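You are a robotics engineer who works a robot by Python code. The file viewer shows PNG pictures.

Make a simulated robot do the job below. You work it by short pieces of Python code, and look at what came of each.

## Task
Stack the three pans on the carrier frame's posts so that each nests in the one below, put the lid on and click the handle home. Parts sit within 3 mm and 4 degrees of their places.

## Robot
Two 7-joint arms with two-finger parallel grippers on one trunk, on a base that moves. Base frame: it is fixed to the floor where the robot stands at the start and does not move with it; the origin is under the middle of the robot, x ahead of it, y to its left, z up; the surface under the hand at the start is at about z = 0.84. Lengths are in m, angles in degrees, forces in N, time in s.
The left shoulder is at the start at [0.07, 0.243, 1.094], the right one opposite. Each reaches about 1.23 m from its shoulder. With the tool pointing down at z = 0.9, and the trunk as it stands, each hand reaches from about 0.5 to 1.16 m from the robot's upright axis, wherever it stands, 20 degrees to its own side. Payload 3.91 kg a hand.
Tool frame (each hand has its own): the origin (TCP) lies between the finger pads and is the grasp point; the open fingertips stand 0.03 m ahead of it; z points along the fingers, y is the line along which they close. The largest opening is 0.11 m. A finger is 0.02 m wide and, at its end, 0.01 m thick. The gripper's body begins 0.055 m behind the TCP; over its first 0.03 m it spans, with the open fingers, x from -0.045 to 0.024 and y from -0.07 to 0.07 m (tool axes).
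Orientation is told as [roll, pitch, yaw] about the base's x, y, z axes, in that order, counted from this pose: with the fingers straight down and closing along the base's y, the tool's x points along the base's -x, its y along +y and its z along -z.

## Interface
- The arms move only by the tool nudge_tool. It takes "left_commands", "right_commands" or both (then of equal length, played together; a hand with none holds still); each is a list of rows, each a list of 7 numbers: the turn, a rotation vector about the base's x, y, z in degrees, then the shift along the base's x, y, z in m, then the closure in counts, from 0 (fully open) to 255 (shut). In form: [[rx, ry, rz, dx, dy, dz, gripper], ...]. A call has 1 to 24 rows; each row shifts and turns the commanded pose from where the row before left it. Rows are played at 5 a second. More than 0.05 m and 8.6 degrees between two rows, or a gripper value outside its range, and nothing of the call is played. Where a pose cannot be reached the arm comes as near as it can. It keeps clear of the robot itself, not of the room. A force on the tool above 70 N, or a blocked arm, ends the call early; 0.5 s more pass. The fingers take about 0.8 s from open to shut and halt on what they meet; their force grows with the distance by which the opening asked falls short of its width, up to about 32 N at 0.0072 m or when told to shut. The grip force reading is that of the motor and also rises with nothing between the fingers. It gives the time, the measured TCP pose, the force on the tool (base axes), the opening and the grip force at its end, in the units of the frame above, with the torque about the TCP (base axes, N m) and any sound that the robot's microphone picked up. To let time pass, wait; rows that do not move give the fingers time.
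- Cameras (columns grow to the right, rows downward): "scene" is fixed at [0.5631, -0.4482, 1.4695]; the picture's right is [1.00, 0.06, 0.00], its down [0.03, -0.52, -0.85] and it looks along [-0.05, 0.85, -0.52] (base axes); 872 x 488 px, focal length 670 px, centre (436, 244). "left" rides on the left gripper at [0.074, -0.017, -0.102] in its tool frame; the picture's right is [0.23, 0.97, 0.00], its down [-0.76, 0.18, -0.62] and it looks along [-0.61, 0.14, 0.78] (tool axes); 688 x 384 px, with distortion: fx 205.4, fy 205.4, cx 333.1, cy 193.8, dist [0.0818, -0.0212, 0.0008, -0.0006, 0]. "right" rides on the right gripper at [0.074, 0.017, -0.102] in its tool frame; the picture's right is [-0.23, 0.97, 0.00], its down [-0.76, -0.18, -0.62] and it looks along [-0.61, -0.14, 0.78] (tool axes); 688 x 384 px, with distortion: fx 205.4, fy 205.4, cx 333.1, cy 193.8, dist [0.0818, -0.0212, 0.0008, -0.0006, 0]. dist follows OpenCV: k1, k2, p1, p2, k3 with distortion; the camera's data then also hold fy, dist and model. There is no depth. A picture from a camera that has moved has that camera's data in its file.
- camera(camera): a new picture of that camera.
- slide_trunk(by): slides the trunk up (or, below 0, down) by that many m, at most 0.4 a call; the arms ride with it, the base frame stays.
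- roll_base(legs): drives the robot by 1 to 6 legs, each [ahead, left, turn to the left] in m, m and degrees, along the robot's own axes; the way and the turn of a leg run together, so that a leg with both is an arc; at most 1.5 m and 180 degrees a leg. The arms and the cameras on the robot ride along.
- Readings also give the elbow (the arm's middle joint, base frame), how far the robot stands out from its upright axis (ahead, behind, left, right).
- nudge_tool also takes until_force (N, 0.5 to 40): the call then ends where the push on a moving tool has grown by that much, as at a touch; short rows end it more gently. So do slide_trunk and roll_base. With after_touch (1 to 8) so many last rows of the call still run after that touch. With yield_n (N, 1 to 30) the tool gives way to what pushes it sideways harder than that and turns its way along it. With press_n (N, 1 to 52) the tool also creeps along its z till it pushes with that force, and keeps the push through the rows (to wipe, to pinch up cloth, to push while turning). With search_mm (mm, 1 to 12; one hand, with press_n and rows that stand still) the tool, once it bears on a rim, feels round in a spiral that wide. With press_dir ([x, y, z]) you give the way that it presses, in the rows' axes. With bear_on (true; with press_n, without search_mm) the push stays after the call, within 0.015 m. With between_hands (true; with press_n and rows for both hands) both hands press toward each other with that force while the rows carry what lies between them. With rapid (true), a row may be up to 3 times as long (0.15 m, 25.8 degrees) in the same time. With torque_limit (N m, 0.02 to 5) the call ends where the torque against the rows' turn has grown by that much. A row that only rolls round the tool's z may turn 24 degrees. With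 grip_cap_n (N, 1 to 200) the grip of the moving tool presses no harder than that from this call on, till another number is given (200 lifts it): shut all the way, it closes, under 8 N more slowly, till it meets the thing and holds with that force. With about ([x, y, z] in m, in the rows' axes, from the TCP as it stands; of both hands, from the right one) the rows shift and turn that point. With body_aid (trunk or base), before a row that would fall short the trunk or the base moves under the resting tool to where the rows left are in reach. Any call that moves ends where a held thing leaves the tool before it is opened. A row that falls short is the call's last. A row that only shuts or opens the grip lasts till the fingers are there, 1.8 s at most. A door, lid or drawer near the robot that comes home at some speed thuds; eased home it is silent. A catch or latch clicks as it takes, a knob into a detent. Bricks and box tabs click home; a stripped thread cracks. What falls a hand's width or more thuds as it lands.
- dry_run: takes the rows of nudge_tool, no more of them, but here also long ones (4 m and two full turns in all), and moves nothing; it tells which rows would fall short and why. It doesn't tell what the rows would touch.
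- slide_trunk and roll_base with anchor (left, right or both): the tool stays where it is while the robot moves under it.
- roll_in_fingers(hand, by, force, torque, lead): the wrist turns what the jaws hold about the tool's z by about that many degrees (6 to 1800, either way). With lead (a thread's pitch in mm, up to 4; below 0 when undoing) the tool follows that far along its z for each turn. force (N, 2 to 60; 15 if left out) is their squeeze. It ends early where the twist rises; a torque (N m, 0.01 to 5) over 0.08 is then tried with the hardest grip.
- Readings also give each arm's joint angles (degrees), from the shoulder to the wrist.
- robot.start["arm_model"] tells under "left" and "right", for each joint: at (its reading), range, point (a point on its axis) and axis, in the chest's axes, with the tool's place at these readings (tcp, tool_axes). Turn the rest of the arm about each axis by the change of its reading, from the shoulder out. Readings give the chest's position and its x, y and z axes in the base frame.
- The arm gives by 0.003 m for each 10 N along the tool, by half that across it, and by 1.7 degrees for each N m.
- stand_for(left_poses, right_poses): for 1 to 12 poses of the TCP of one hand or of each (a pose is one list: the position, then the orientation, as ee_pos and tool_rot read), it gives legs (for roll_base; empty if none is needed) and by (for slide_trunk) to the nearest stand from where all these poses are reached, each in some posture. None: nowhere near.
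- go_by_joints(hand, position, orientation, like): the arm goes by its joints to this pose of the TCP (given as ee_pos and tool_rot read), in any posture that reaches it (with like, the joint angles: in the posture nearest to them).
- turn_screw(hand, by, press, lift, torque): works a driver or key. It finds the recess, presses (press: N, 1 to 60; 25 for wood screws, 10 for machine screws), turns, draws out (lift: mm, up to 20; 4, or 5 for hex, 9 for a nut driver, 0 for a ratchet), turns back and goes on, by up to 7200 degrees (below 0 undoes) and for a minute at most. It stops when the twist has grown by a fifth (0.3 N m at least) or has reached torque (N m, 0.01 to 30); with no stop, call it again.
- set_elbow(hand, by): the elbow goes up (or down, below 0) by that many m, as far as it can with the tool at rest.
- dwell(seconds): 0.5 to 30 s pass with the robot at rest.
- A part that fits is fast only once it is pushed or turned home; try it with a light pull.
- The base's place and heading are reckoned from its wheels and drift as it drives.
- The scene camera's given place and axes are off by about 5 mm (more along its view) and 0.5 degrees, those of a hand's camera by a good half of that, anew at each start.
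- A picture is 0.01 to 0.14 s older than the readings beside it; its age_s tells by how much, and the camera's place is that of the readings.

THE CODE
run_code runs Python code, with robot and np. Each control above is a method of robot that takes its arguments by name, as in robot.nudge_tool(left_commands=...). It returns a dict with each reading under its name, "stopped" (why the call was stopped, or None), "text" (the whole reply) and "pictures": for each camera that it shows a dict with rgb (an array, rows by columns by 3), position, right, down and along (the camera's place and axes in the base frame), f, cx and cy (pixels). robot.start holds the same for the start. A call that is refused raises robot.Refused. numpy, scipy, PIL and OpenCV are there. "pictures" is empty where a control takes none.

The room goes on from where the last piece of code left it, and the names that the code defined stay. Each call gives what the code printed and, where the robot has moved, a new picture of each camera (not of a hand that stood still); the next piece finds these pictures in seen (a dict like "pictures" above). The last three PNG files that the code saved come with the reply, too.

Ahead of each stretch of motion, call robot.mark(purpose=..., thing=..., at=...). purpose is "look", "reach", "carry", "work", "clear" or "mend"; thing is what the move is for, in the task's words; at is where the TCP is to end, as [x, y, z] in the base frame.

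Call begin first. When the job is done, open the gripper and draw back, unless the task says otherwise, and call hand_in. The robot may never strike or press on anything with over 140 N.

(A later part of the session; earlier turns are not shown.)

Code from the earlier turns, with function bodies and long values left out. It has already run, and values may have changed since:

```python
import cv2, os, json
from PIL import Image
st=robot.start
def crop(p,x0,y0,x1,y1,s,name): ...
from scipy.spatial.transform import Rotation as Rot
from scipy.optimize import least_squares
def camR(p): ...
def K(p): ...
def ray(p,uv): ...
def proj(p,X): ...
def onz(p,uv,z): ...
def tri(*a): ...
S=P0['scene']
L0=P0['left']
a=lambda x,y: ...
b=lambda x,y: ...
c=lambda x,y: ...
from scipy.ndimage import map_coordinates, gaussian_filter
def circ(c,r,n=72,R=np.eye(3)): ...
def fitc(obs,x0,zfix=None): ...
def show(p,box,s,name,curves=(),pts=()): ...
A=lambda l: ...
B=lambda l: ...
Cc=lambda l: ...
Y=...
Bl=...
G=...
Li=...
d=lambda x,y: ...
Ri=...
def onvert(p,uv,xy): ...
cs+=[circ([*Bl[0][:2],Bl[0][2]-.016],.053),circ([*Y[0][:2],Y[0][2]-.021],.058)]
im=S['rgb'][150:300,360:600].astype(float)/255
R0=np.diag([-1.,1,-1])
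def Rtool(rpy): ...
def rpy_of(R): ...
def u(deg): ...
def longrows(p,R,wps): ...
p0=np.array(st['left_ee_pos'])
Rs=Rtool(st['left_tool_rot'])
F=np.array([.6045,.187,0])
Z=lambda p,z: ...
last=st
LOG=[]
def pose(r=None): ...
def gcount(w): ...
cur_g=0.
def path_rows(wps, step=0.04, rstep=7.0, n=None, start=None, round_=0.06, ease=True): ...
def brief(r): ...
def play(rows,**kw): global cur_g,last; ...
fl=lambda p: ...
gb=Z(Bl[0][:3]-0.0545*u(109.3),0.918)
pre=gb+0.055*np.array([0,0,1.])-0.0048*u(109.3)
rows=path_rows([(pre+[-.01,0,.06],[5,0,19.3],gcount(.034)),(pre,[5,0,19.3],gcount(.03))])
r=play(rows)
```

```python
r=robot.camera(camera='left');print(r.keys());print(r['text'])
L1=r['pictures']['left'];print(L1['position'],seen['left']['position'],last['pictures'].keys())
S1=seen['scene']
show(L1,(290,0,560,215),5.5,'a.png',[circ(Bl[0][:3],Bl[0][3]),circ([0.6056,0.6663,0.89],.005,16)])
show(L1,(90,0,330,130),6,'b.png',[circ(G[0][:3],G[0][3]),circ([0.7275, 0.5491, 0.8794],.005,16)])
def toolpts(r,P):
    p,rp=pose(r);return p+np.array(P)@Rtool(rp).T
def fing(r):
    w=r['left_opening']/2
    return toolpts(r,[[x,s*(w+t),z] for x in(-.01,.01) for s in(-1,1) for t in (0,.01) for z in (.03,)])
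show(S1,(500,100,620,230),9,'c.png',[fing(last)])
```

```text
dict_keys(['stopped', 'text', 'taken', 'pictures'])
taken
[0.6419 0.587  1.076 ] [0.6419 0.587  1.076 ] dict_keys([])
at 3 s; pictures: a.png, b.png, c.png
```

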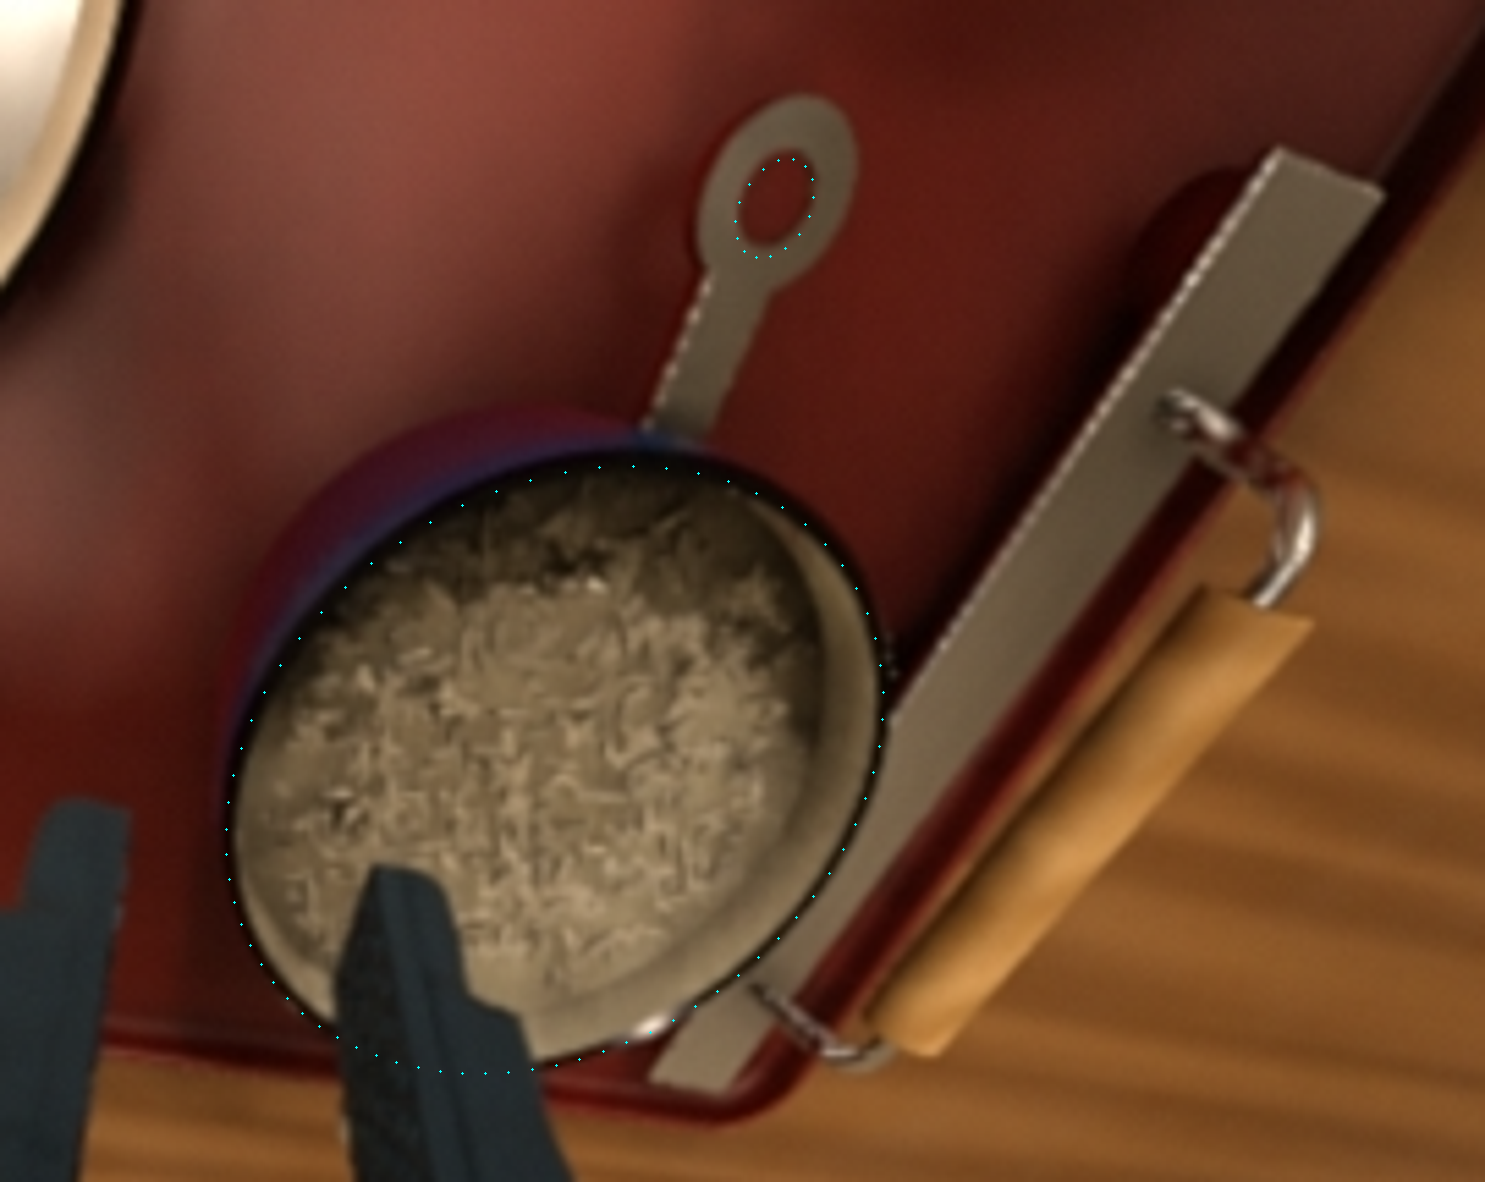

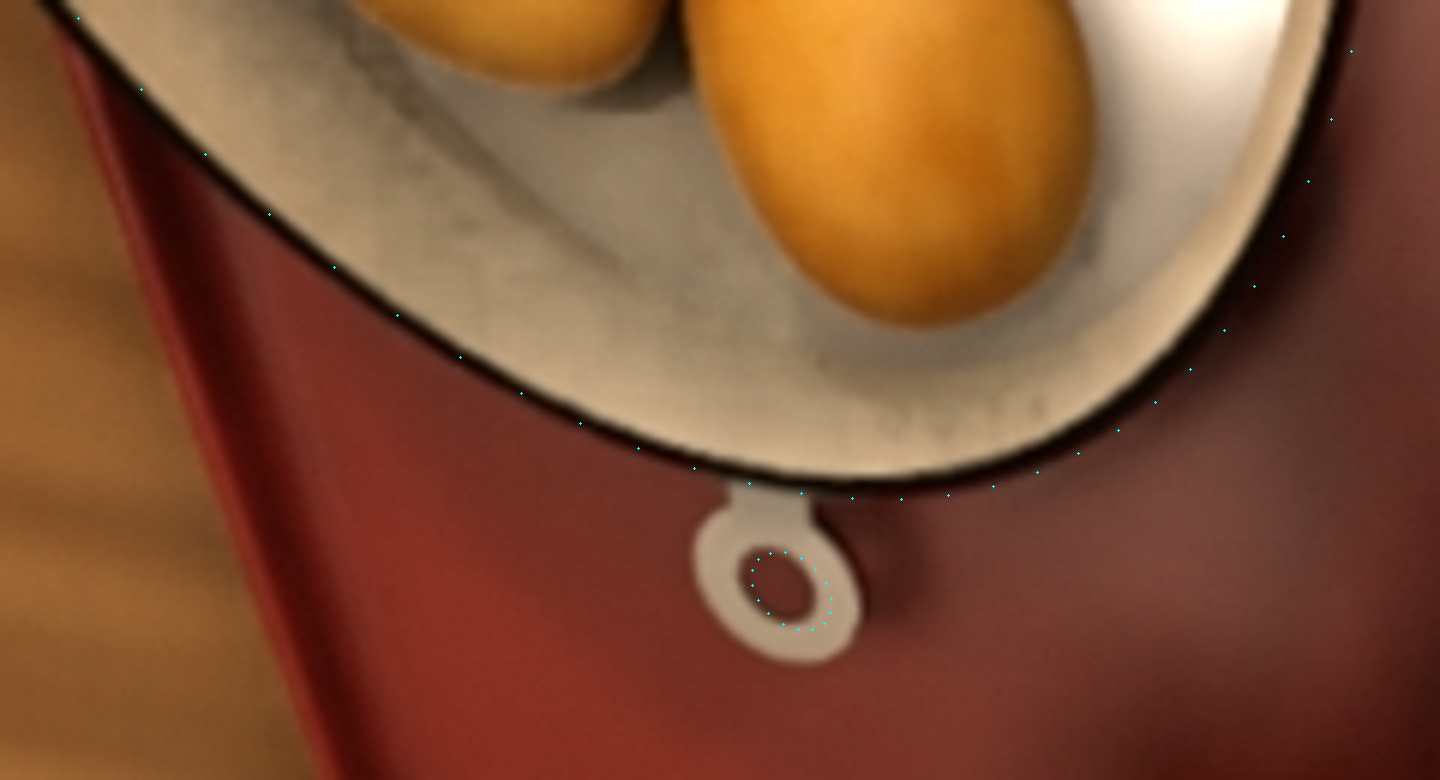

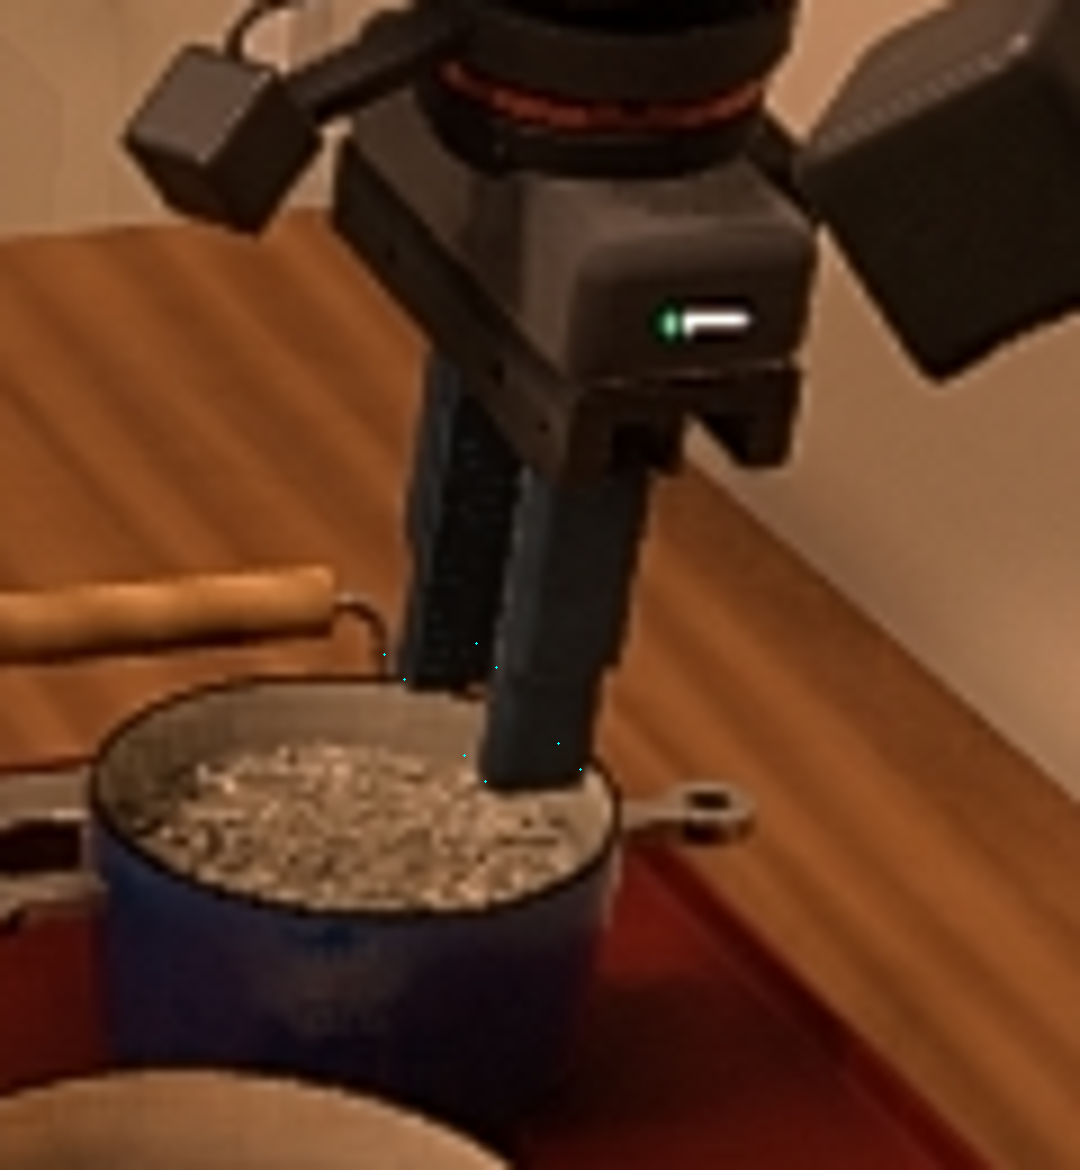

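```python
R1=last
show(L1,(260,130,420,250),9,'a.png',[fing(last)])
show(L0,(190,110,470,230),5.5,'b.png',[fing(st)])
show(S,(390,60,450,130),14,'c.png',[fing(st)])
for rr,LL in((st,L0),(R1,L1)):
    p,rp=pose(rr);print((LL['position']-p)@Rtool(rp),(Rtool(rp).T@camR(LL)).T)
```

```text
[ 0.0749 -0.0177 -0.1021] [[ 0.2267  0.974   0.0004]
 [-0.7606  0.1773 -0.6246]
 [-0.6084  0.1413  0.781 ]]
[ 0.0753 -0.02   -0.1014] [[ 0.2291  0.9734  0.0004]
 [-0.7613  0.1795 -0.623 ]
 [-0.6065  0.1424  0.7822]]
at 3 s; pictures: a.png, b.png, c.png
```

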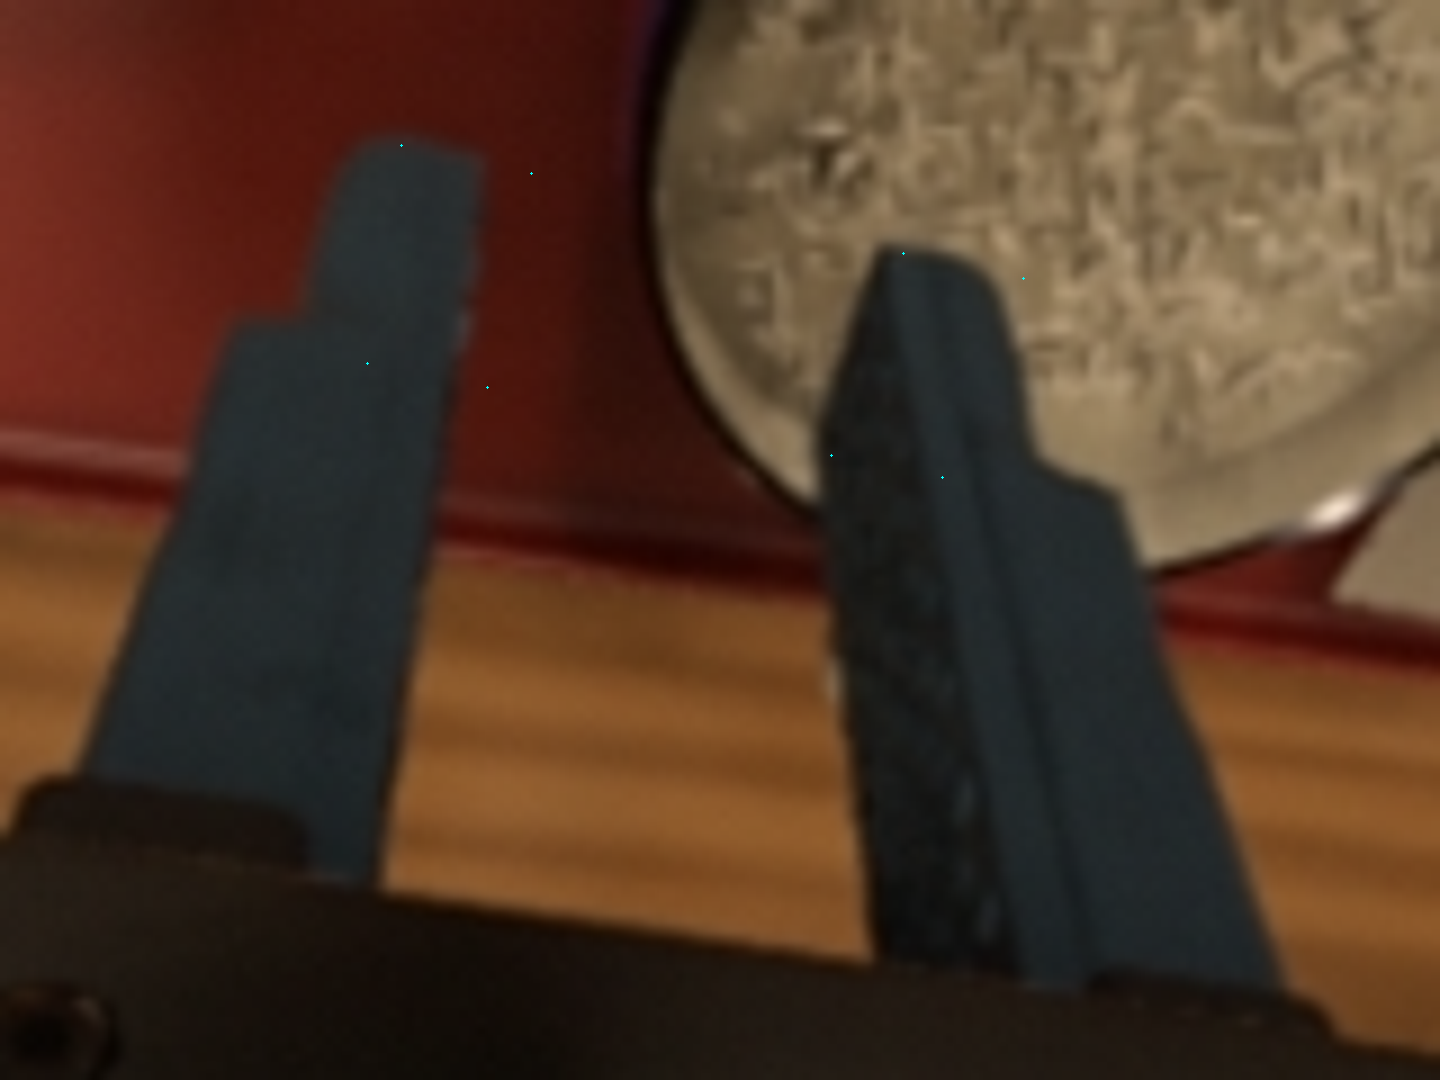

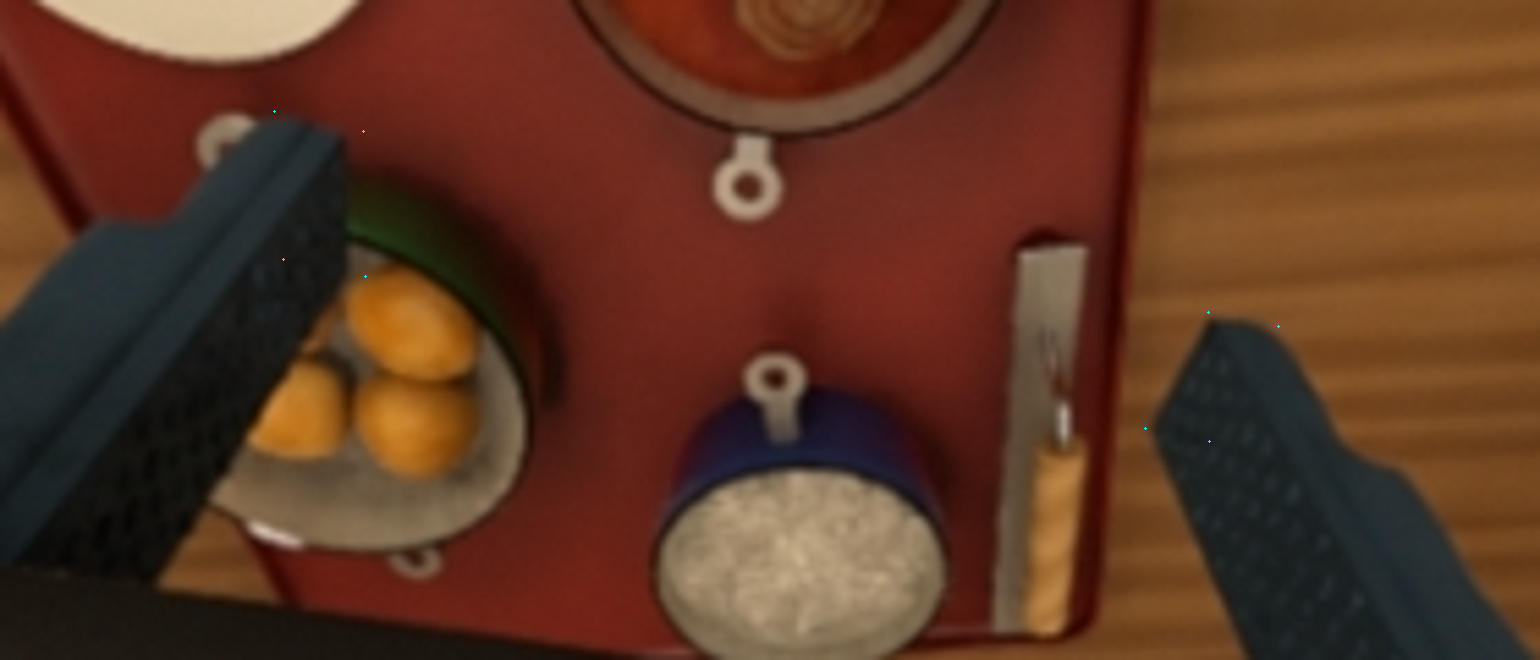

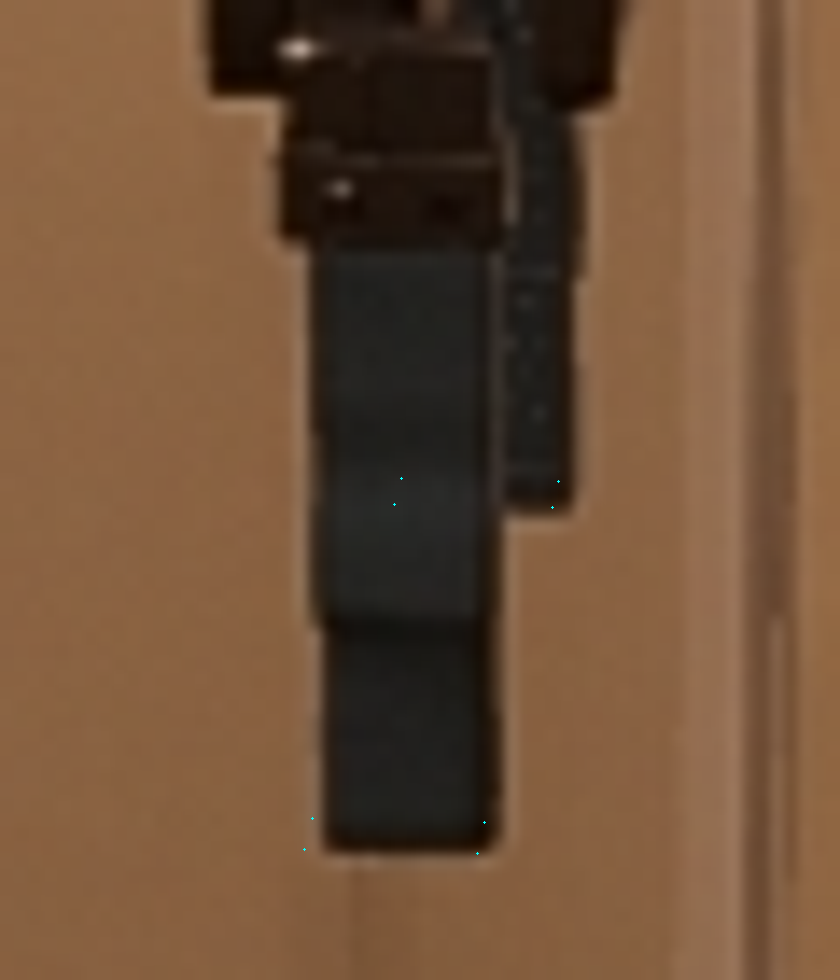

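```python
def rest(t=0.5):
    global last
    last=robot.dwell(seconds=t);brief(last);return last
def cam(n): return robot.camera(camera=n)['pictures'][n]
R1=rest()
L1b=cam('left')
p,rp=pose();print(L1b['position'],(L1b['position']-p)@Rtool(rp),(Rtool(rp).T@camR(L1b)).T)
print(R1['chest position'],R1['chest axes'])
print(np.abs(L1b['rgb'].astype(float)-L1['rgb']).mean())
g=lambda p:cv2.cvtColor(p['rgb'],cv2.COLOR_RGB2GRAY).astype(np.float32)
print(cv2.phaseCorrelate(g(L1)[0:140,330:560],g(L1b)[0:140,330:560]))
```

```text
stopped None; clock 3.7; left_ee_pos [0.7019, 0.6377, 0.9749]; left_tool_rot [4.9, 0.2, 19.2]; left_ft_force [0.6, 0.4, -0.4]; left_torque [-0.05, -0.03, -0.01]; left_opening 0.0301; left_finger_force 0.1; left_joint angles [-47.1, 106.2, 46.5, 98.5, 96.5, -89.6, 39.5]; left_elbow [0.2181, 0.7538, 1.193]; left_mean force [-0.38, 0.12, -0.23]; right_mean force [-0.22, -0.24, 0.03]; 
[0.642  0.5895 1.0771] [ 0.0728 -0.017  -0.1038] [[ 0.2295  0.9733 -0.0014]
 [-0.7611  0.1786 -0.6236]
 [-0.6067  0.1442  0.7818]]
[0.0105, 0.0037, 1.0931] [[1.0, 0.0, -0.0092], [0.0, 1.0, -0.0038], [0.0092, 0.0038, 1.0]]
8.183114300710594
((-0.6789761247540866, 0.6416790936081043), 0.8825631794002321)
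at 4 s; pictures: scene
```

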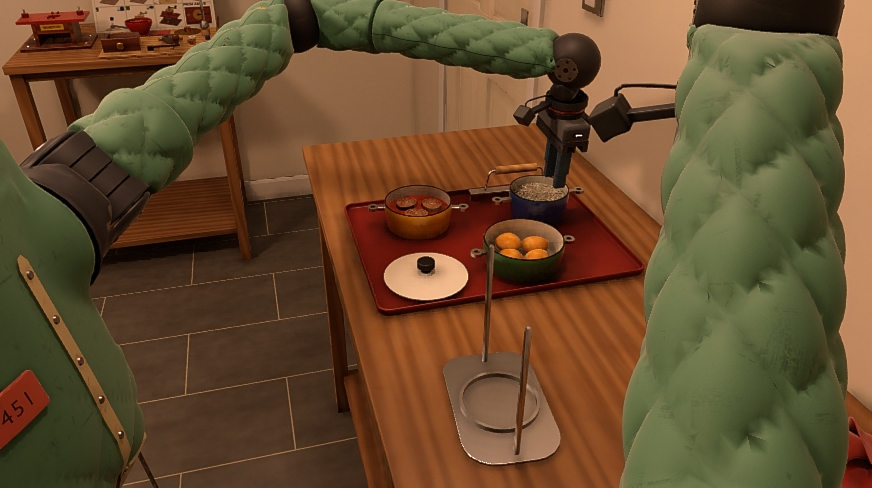

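```python
def fk(r,side='left'):
    m=st['arm_model'][side];q=np.array(r[side+'_joint angles'])-np.array(m['at'])
    p=np.array(m['tcp']);R=np.array(m['tool_axes']).T
    for i in range(6,-1,-1):
        ax=np.array(m['axis'][i]);ax/=np.linalg.norm(ax);Q=Rot.from_rotvec(ax*q[i],degrees=True).as_matrix();o=np.array(m['point'][i])
        p=o+Q@(p-o);R=Q@R
    C=np.array(r['chest axes']).T
    return np.array(r['chest position'])+C@p,rpy_of(C@R)
print(fk(st),fk(LOG[0]),fk(R1))
for i in range(2):
    rr=rest();Lx=cam('left');print(Lx['position'],Lx['along'],fk(rr),cv2.phaseCorrelate(g(L1b)[0:140,330:560],g(Lx)[0:140,330:560]))
Ly=cam('left');print(np.abs(Ly['rgb'].astype(float)-Lx['rgb']).mean())
```

```text
(array([0.4595, 0.6359, 1.1122]), array([ 0.2083, -0.3575,  0.0102])) (array([0.6965, 0.6332, 0.9837]), array([ 5.1038, -0.2994, 19.3394])) (array([0.6957, 0.6331, 0.983 ]), array([ 5.0433, -0.2517, 19.3178]))
stopped None; clock 4.2; left_ee_pos [0.7019, 0.6377, 0.9749]; left_tool_rot [4.9, 0.2, 19.2]; left_ft_force [-0.8, -0.1, 0.1]; left_torque [0.01, 0.01, 0.02]; left_opening 0.0301; left_finger_force 0.0; left_joint angles [-47.1, 106.2, 46.5, 98.5, 96.5, -89.6, 39.5]; left_elbow [0.2181, 0.7538, 1.193]; left_mean force [-0.26, -0.01, -0.21]; right_mean force [-0.3, -0.3, -0.07]; 
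[0.642  0.5895 1.0771] [ 0.5012  0.3973 -0.7687] (array([0.6957, 0.6331, 0.983 ]), array([ 5.0433, -0.2517, 19.3178])) ((-0.01575678428913818, -0.04040725496732023), 0.9427333019397877)
stopped None; clock 4.7; left_ee_pos [0.7019, 0.6376, 0.9749]; left_tool_rot [4.9, 0.2, 19.2]; left_ft_force [0.2, -0.5, -0.6]; left_torque [-0.01, -0.01, 0.02]; left_opening 0.0301; left_finger_force 0.1; left_joint angles [-47.1, 106.2, 46.5, 98.5, 96.5, -89.6, 39.5]; left_elbow [0.2181, 0.7538, 1.193]; left_mean force [-0.17, -0.5, 0.28]; right_mean force [0.24, -0.01, 0.05]; 
[0.642  0.5895 1.0771] [ 0.5012  0.3973 -0.7687] (array([0.6957, 0.6331, 0.983 ]), array([ 5.0433, -0.2517, 19.3178])) ((0.02759580065256273, -0.038975478652432116), 0.9410996238390604)
10.510209746447028
at 5 s; pictures: scene
```

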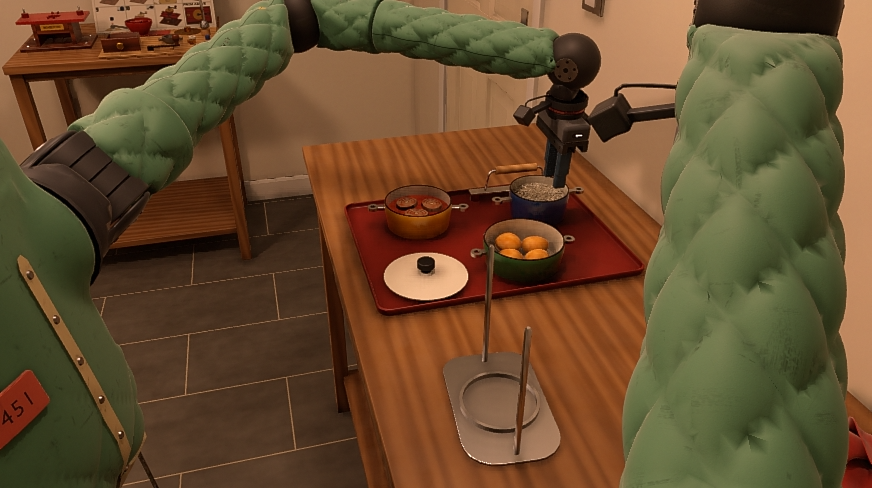

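```python
def avgcam(n,k=4):
    ps=[cam(n) for _ in range(k)];p=dict(ps[-1]);p['rgb']=np.mean([q['rgb'].astype(float) for q in ps],0).round().astype('uint8');return p
def edges(p,C,sign=-1,w=3.,thr=6,ch=None,mask=None):
    # sub-pixel edge along the outward normal of a projected closed curve
    im=p['rgb'].astype(float);im=gaussian_filter(im.mean(2) if ch is None else im@np.array(ch),0.5)
    U=proj(p,C);cen=U.mean(0);out=[]
    for i,q in enumerate(U):
        t=U[(i+1)%len(U)]-U[i-1];n=np.array([t[1],-t[0]]);n/=np.linalg.norm(n)
        if n@(q-cen)<0:n=-n
        if not(w<q[0]<im.shape[1]-w-1 and w<q[1]<im.shape[0]-w-1):continue
        if mask is not None and mask(q):continue
        s=np.arange(-w,w+.01,.1);v=map_coordinates(im,[q[1]+s*n[1],q[0]+s*n[0]],order=3,mode='nearest')
        dv=sign*np.gradient(v,.1);j=dv.argmax()
        if 1<j<len(s)-2 and dv[j]>thr: out.append(q+s[j]*n)
    return np.array(out)
def cres(p,C,uv):
    U=proj(p,C);uv=np.array(uv);i=np.linalg.norm(U[None]-uv[:,None],axis=2).argmin(1);n=len(U)
    t=U[(i+1)%n]-U[i-1];t/=np.linalg.norm(t,axis=1)[:,None];d=uv-U[i]
    return d[:,0]*t[:,1]-d[:,1]*t[:,0]
S1=avgcam('scene');L1=avgcam('left')
gch=[0,.6,.4]
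E={}
E['S','Y']=edges(S,circ(Y[0][:3],Y[0][3]-.0015),w=2,ch=gch)
E['S','B']=edges(S,circ(Bl[0][:3],Bl[0][3]-.0015),w=2,ch=gch)
E['S','G']=edges(S,circ(G[0][:3],G[0][3]-.0015),w=2,ch=gch,mask=lambda q:q[0]<497 and q[1]>242)
E['S','L']=edges(S,circ(Li[0][:3],Li[0][3]),w=2,ch=gch)
E['L0','Y']=edges(L0,circ(Y[0][:3],Y[0][3]-.0015),ch=gch)
E['L0','B']=edges(L0,circ(Bl[0][:3],Bl[0][3]-.0015),ch=gch,mask=lambda q:q[1]>229)
E['L0','G']=edges(L0,circ(G[0][:3],G[0][3]-.0015),ch=gch,mask=lambda q:q[0]+.5*q[1]<340)
E['L0','L']=edges(L0,circ(Li[0][:3],Li[0][3]),ch=gch)
E['L1','B']=edges(L1,circ(Bl[0][:3],Bl[0][3]-.0015),w=4,ch=gch,mask=lambda q:345<q[0]<392 and q[1]>150)
E['L1','G']=edges(L1,circ(G[0][:3],G[0][3]-.0015),w=5,ch=gch)
show(S,(370,160,590,310),6,'a.png',pts=np.vstack([v for k,v in E.items() if k[0]=='S']))
show(L0,(140,0,440,250),4.5,'b.png',pts=np.vstack([v for k,v in E.items() if k[0]=='L0']))
show(L1,(90,0,560,215),3.2,'c.png',pts=np.vstack([v for k,v in E.items() if k[0]=='L1']))
```

```text
at 5 s; pictures: a.png, b.png, c.png
```

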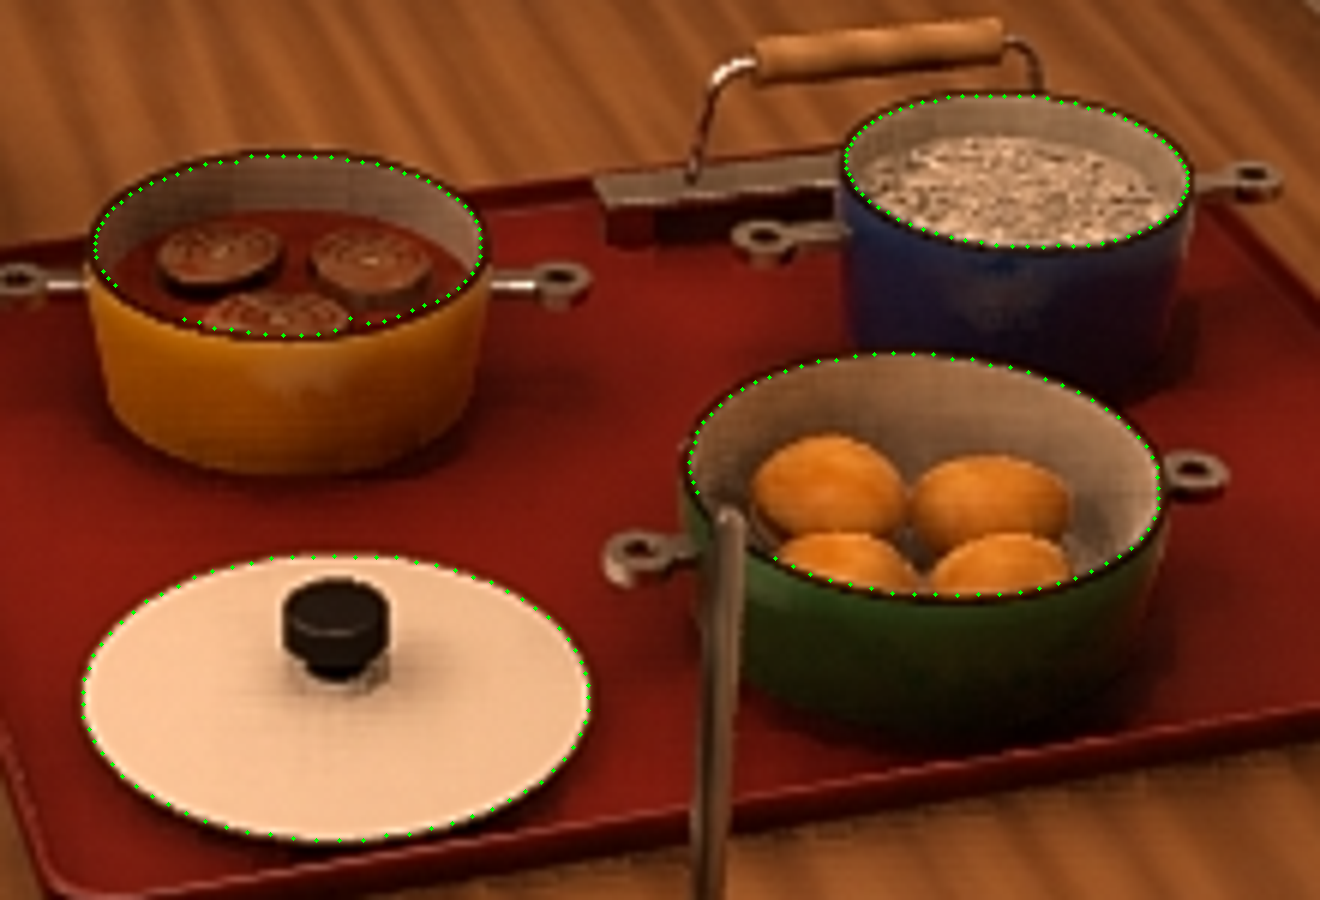

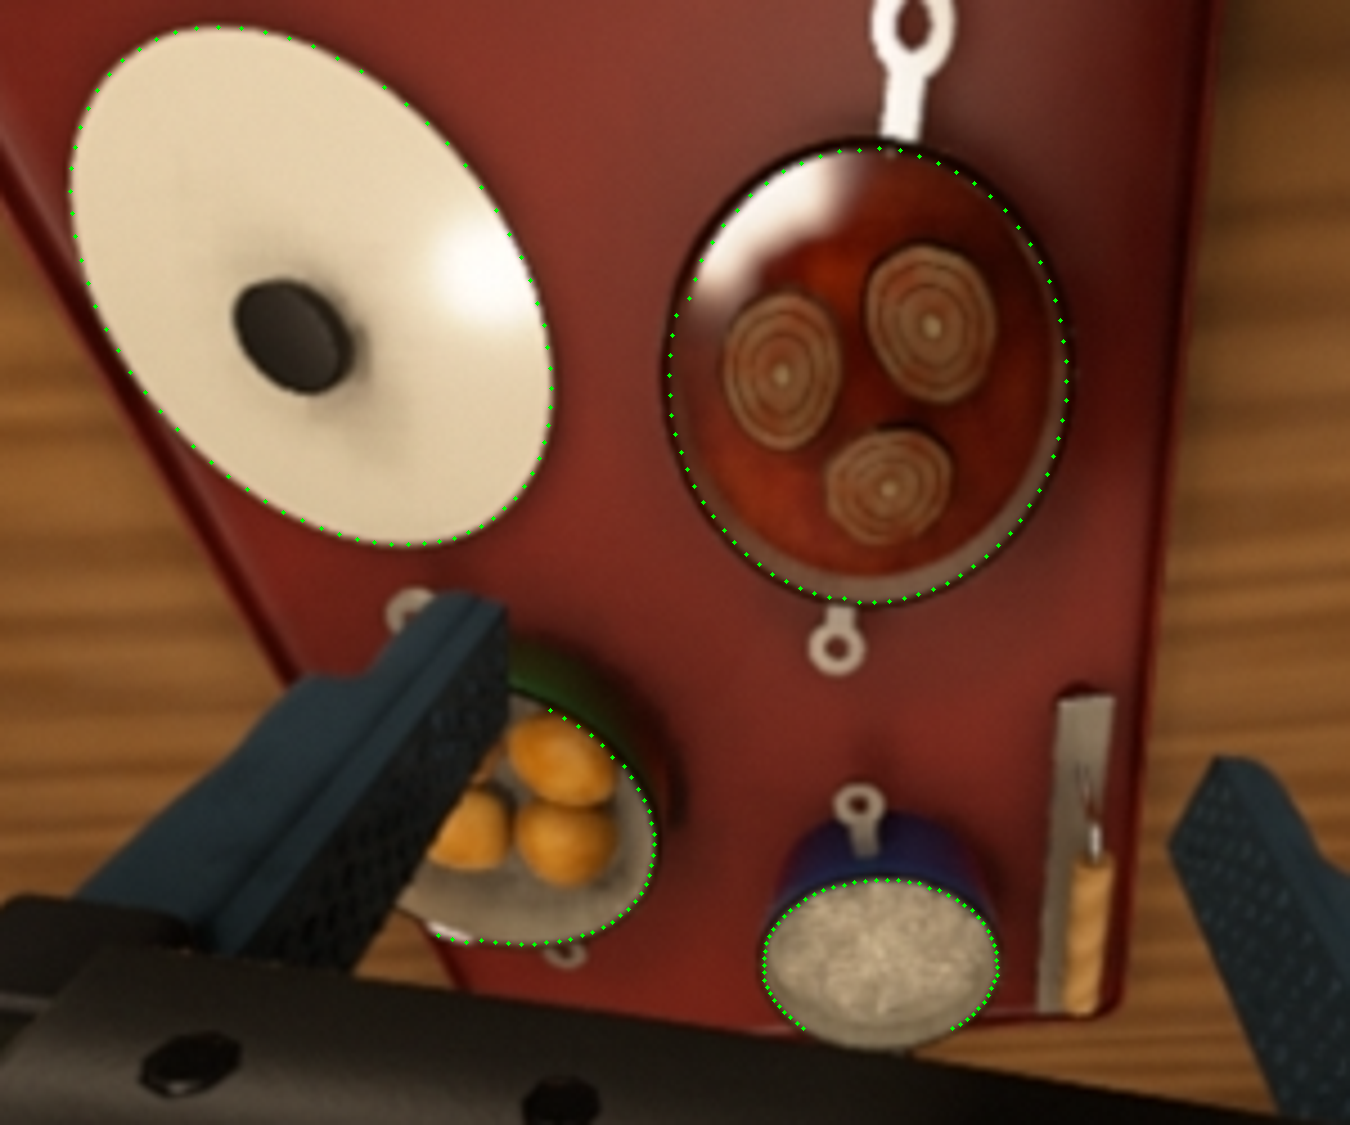

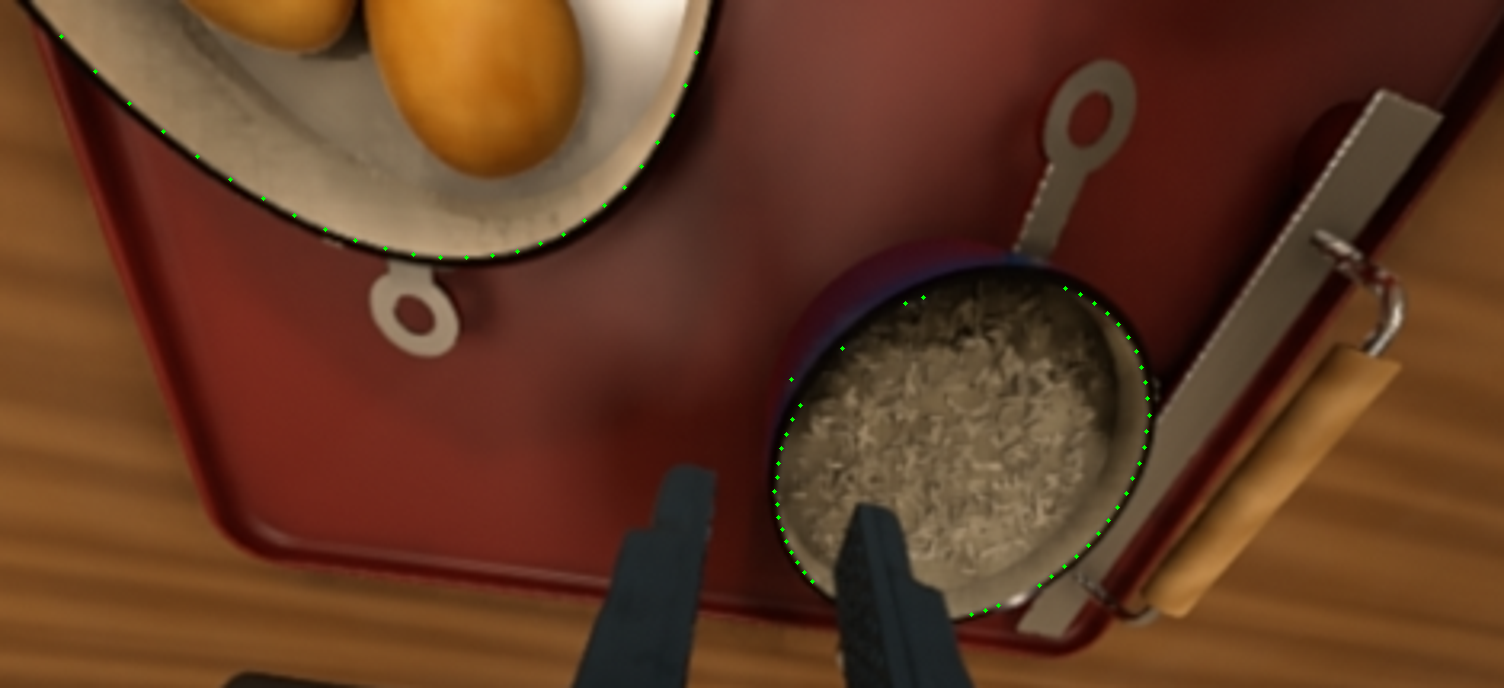

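```python
MT=np.array([0.0742,-0.0173,-0.102])
MR=camR(dict(right=[0.2275,0.9738,0],down=[-0.761,0.1778,-0.6238],along=[-0.6073,0.1419,0.7816]))
rv=lambda v:Rot.from_rotvec(v,degrees=True).as_matrix()
class BA:
    def __init__(s): s.v={};s.t={}
    def add(s,n,x,sig=None):
        s.v[n]=np.atleast_1d(np.array(x,float))
        if sig is not None:
            x0=s.v[n].copy();s.t['prior_'+n]=(lambda v:(v[n]-x0)/np.array(sig))
    def solve(s,free=None,terms=None,verbose=True):
        class Rec(dict):
            def __getitem__(q,k): q.used.add(k);return dict.__getitem__(q,k)
        free=free or list(s.v);dep={}
        for k,f in s.t.items():
            if terms is not None and not terms(k):continue
            q=Rec(s.v);q.used=set();f(q)
            if q.used&set(free):dep[k]=q.used&set(free)
        idx=np.cumsum([0]+[len(s.v[n]) for n in free]);I={n:i for n,i in zip(free,idx)}
        def un(x): return {**s.v,**{n:x[i:j] for n,i,j in zip(free,idx[:-1],idx[1:])}}
        def f(x): v=un(x);return np.concatenate([np.ravel(s.t[k](v)) for k in dep])
        def J(x):
            v=un(x);out=[]
            for k in dep:
                f0=np.ravel(s.t[k](v));M=np.zeros((len(f0),len(x)))
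                for n in dep[k]:
                    for i in range(len(v[n])):
                        w=dict(v);w[n]=v[n].copy();w[n][i]+=1e-6;M[:,I[n]+i]=(np.ravel(s.t[k](w))-f0)/1e-6
                out.append(M)
            return np.vstack(out)
        r=least_squares(f,np.concatenate([s.v[n] for n in free]),jac=J,loss='soft_l1',f_scale=1.5,x_scale='jac',max_nfev=40)
        s.v=un(r.x);sd=np.sqrt(np.diag(np.linalg.pinv(r.jac.T@r.jac,rcond=1e-18)))
        s.sd={n:sd[i:j] for n,i,j in zip(free,idx[:-1],idx[1:])}
        if verbose:
            for n in free:
                if verbose is True or n in verbose: print(n,s.v[n],'+-',s.sd[n])
            print({k:round(float(np.sqrt(np.mean(np.ravel(s.t[k](s.v))**2))),1) for k in dep if np.sqrt(np.mean(np.ravel(s.t[k](s.v))**2))>1.3})
ba=BA();PIC={'S':S}
ba.add('sc',np.zeros(6),[.004,.007,.005,.4,.4,.4]);ba.add('hc',np.zeros(6),[.002,.002,.003,.25,.25,.25])
def CAM(v,n):
    if n[0]=='S':
        x=v['sc'];R=rv(x[3:])@camR(S);o=S['position']+x[:3]
    else:
        x=v['hc'];t=v['T'+n[1:]];Rt=Rtool(t[3:]);R=Rt@rv(x[3:])@MR;o=t[:3]+Rt@(MT+x[:3])
    return {**PIC[n],'position':o,'right':R[:,0],'down':R[:,1],'along':R[:,2]}
def addview(k,r,Lp,Sp=None):
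    k=str(k);PIC['L'+k]=Lp
    if Sp is not None:PIC['S'+k]=Sp
    p,rp=pose(r);Rt=camR(Lp)@MR.T;p2=Lp['position']-Rt@MT
    ba.add('T'+k,(np.r_[p,rp]+np.r_[p2,rpy_of(Rt)])/2,[.0009]*3+[.1]*3)
def TP(v,k,P): t=v['T'+str(k)];return t[:3]+np.array(P)@Rtool(t[3:]).T
def obs(name,view,fX,uv,sig=.5): ba.t[name+'@'+view]=lambda v:(proj(CAM(v,view),fX(v))-np.array(uv))/sig
def obsc(name,view,fC,uv,sig=1.): ba.t[name+'@'+view]=lambda v:cres(CAM(v,view),fC(v),uv)/sig
addview(0,st,L0,S);addview(1,last,L1,S1)
ba.add('H',.0835,.002);ba.add('edz',.012,.003)
for n,x,yw in(('Y',Y,5.3),('B',Bl,19.3),('G',G,19.5)): ba.add(n,[*x[0][:3],yw]);ba.add('r'+n,x[0][3]-.001)
ba.add('L',Li[0][:3]);ba.add('rL',Li[0][3])
E['L1','B']=np.array([q for q in E['L1','B'] if not(q[0]<400 and q[1]<125)])
rim=lambda n:(lambda v:circ(v[n][:3],v['r'+n][0],240))
for (vw,n),uv in E.items(): obsc('rim'+n,vw,rim(n),uv)
eye=lambda n,s:(lambda v:v[n][:3]+s*v['H'][0]*u(v[n][3])-[0,0,v['edz'][0]])
e=lambda x,y:(370+x/6-.5,160+y/6-.5);f1=lambda x,y:(90+x/3.2-.5,y/3.2-.5)
for n,s,vw,uv,sg in[('Y',-1,'S',e(17,277),.4),('Y',1,'S',e(560,275),.4),('B',-1,'S',e(763,233),.4),('B',1,'S',e(1253,172),.4),('G',-1,'S',e(638,549),.4),('G',1,'S',e(1194,467),.4),
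   ('Y',-1,'L0',c(912,18),1),('Y',1,'L0',c(837,648),.4),('B',-1,'L0',c(859,806),.5),('G',-1,'L0',c(414,613),1),('G',1,'L0',c(565,952),1),('B',-1,'L1',f1(1090,118),.5),('G',1,'L1',f1(415,314),.5)]:
    obs('eye%s%d'%(n,s),vw,eye(n,s),uv,sg)
# fingertips
ba.add('ft',[.0095,0,.03],[.0005,.0005,.0005])
for k,w,s,uv in[(0,.055,-1,(252.2,135)),(0,.055,1,(409.9,167.5)),(1,.015,-1,(313.4,146.9)),(1,.015,1,(357.8,156.5))]:
    obs('fin%d'%s,'L%d'%k,(lambda k,w,s:lambda v:TP(v,k,[v['ft'][0],s*(w+v['ft'][1]),v['ft'][2]]))(k,w,s),uv,.7)
for k,w,uv in[(0,.055,(190+1153/5.5-.5,110+428/5.5-.5)),(1,.015,(260+815/9-.5,130+435/9-.5))]:
    obs('finb','L%d'%k,(lambda k,w:lambda v:TP(v,k,[-v['ft'][0],(w+v['ft'][1]),v['ft'][2]]))(k,w),uv,1.5)
obs('fin','S0',lambda v:TP(v,0,[0,-.063,.029]),(390+412/14-.5,60+853/14-.5),.5)
obs('fin','S1',lambda v:TP(v,1,[0,-.023,.029]),(500+537/9-.5,100+786/9-.5),.6)
# handle bar, frame
ba.add('Hd',[.64,.772,.86,13]);ba.add('bar',[.09,.01])
barp=lambda s,t:(lambda v:v['Hd'][:3]+s*v['bar'][0]*u(v['Hd'][3])+t*v['bar'][1]*u(v['Hd'][3]+90))
for s,t,vw,uv in[(-1,1,'S',e(593,176)),(-1,-1,'S',e(606,203)),(-1,1,'L0',c(1115,697)),(-1,-1,'L0',c(1058,701)),(-1,1,'L1',f1(1443,116)),(-1,-1,'L1',f1(1382,88)),(1,-1,'L1',f1(1018,630)),(1,1,'L1',f1(1062,637))]:
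    obs('bar%d%d'%(s,t),vw,barp(s,t),uv,.7)
ba.add('F',[.6045,.187,.843,103.5]);ba.add('ztop',1.034)
post=lambda s,top:(lambda v:Z(v['F'][:3]+s*v['H'][0]*u(v['F'][3]),v['ztop'][0] if top else v['F'][2]))
obs('pb1','S',post(1,0),b(373,653),.5);obs('pb2','S',post(-1,0),b(535,1114),.5);obs('pt1','S',post(1,1),b(408,72),.5);obs('pt2','S',post(-1,1),b(592,482),.5);obs('pb1','L0',post(1,0),d(720,603),1.5)
import time;t=time.time();ba.solve();print(time.time()-t)
```

```text
sc [-0.0001  0.0023 -0.0002  0.0613 -0.2232  0.2203] +- [0.0028 0.0042 0.003  0.1322 0.1127 0.1482]
hc [ 0.0005 -0.      0.0003 -0.1322  0.0261  0.1178] +- [0.0007 0.0005 0.0009 0.1622 0.1498 0.1517]
T0 [ 0.4683  0.6402  1.1054  0.0354  0.0508 -0.0514] +- [0.0008 0.0008 0.0007 0.0966 0.0946 0.0898]
T1 [ 0.7022  0.6378  0.9757  4.92    0.2305 19.2897] +- [0.0008 0.0008 0.0008 0.0949 0.0987 0.0917]
H [0.083] +- [0.0004]
edz [0.0123] +- [0.0004]
Y [0.4587 0.6382 0.8995 4.8452] +- [0.0009 0.0009 0.0012 0.4092]
rY [0.0587] +- [0.0003]
B [ 0.6823  0.6947  0.9045 19.4256] +- [0.0009 0.0009 0.0011 0.3193]
rB [0.0531] +- [0.0003]
G [ 0.6465  0.5226  0.8955 19.4811] +- [0.0009 0.001  0.0011 0.3033]
rG [0.0653] +- [0.0003]
L [0.4871 0.4655 0.8523] +- [0.001  0.0012 0.0013]
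rL [0.0692] +- [0.0003]
ft [0.0095 0.001  0.0298] +- [0.0003 0.0003 0.0005]
Hd [ 0.6409  0.778   0.8627 16.5503] +- [0.0011 0.0015 0.0015 0.3637]
bar [0.0931 0.0108] +- [0.0007 0.0004]
F [  0.6043   0.1907   0.8438 103.3866] +- [0.0014 0.0023 0.0018 0.2905]
ztop [1.0338] +- [0.0016]
{'eyeG-1@L0': 1.5}
1.8692383766174316
at 5 s; pictures: none, as the robot has not moved
```

```python
v=ba.v;Sc=CAM(v,'S1')
def rz(p,uv,cen):
    X=onvert(p,uv,cen);return np.linalg.norm(X[:2]-cen[:2]),cen[2]-X[2]
def rect(p,cen,rr=(-.1,.1),zz=(.02,-.07),res=.00015):
    dv=cen[:2]-p['position'][:2];dv/=np.linalg.norm(dv);n=np.array([dv[1],-dv[0],0])
    r_=np.arange(*rr,res);z_=np.arange(*zz,-res);Rr,Zz=np.meshgrid(r_,z_)
    U=proj(p,cen[:3]+Rr.reshape(-1,1)*n+Zz.reshape(-1,1)*[0,0,1]).reshape(*Rr.shape,2).astype(np.float32)
    im=cv2.remap(p['rgb'],U[...,0],U[...,1],cv2.INTER_CUBIC);return ((im/255.)**.6*255).astype('uint8'),r_,z_
ims=[]
for n in 'BYG':
    im,r_,z_=rect(Sc,v[n][:3],zz=(.005,-.065))
    ch={'B':[-1,0,1.3],'Y':[0,1,0],'G':[-1,1.3,0]}[n]
    f=im.astype(float)@np.array(ch)
    for dz in (.02,.025,.03,.035,.04,.045,.05):
        row=gaussian_filter(f[np.argmin(abs(z_+dz))],4);gr=np.gradient(row);r0=v['r'+n][0]
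        m1=(abs(r_+r0)<.007);m2=(abs(r_-r0)<.007)
        l_,r2=r_[m1][gr[m1].argmax()],r_[m2][gr[m2].argmin()]
        print(n,dz,round(l_,4),round(r2,4),round((r2-l_)/2,4))
    for dz in np.arange(0,.061,.01):
        for s in(-1,1):
            cv2.circle(im,(int((s*(v['r'+n][0]+.002-dz*np.tan(np.radians(5)))+.1)/.00015),int((dz+.005)/.00015)),2,(0,255,255),-1)
    ims.append(im)
Image.fromarray(np.vstack(ims)).save('a.png')
Lc=CAM(v,'L1')
show(Lc,(310,50,470,210),8,'b.png',[circ(v['B'][:3]-[0,0,.054],.0505),circ(v['B'][:3]-[0,0,.02],.0515)])
```

```text
B 0.02 -0.0561 0.0557 0.0559
B 0.025 -0.049 0.056 0.0525
B 0.03 -0.0486 0.053 0.0508
B 0.035 -0.0502 0.0515 0.0508
B 0.04 -0.0501 0.051 0.0505
B 0.045 -0.0499 0.0506 0.0502
B 0.05 -0.0492 0.0524 0.0508
Y 0.02 -0.0616 0.0623 0.0619
Y 0.025 -0.0613 0.0608 0.061
Y 0.03 -0.0597 0.0603 0.06
Y 0.035 -0.06 0.0593 0.0596
Y 0.04 -0.0583 0.0588 0.0586
Y 0.045 -0.0583 0.0573 0.0578
Y 0.05 -0.0568 0.0573 0.0571
G 0.02 -0.0678 0.0683 0.068
G 0.025 -0.0669 0.0671 0.067
G 0.03 -0.0655 0.0659 0.0657
G 0.035 -0.0723 0.0636 0.0679
G 0.04 -0.0684 0.0653 0.0668
G 0.045 -0.0634 0.0602 0.0618
G 0.05 -0.0633 0.0603 0.0618
at 5 s; pictures: a.png, b.png
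```

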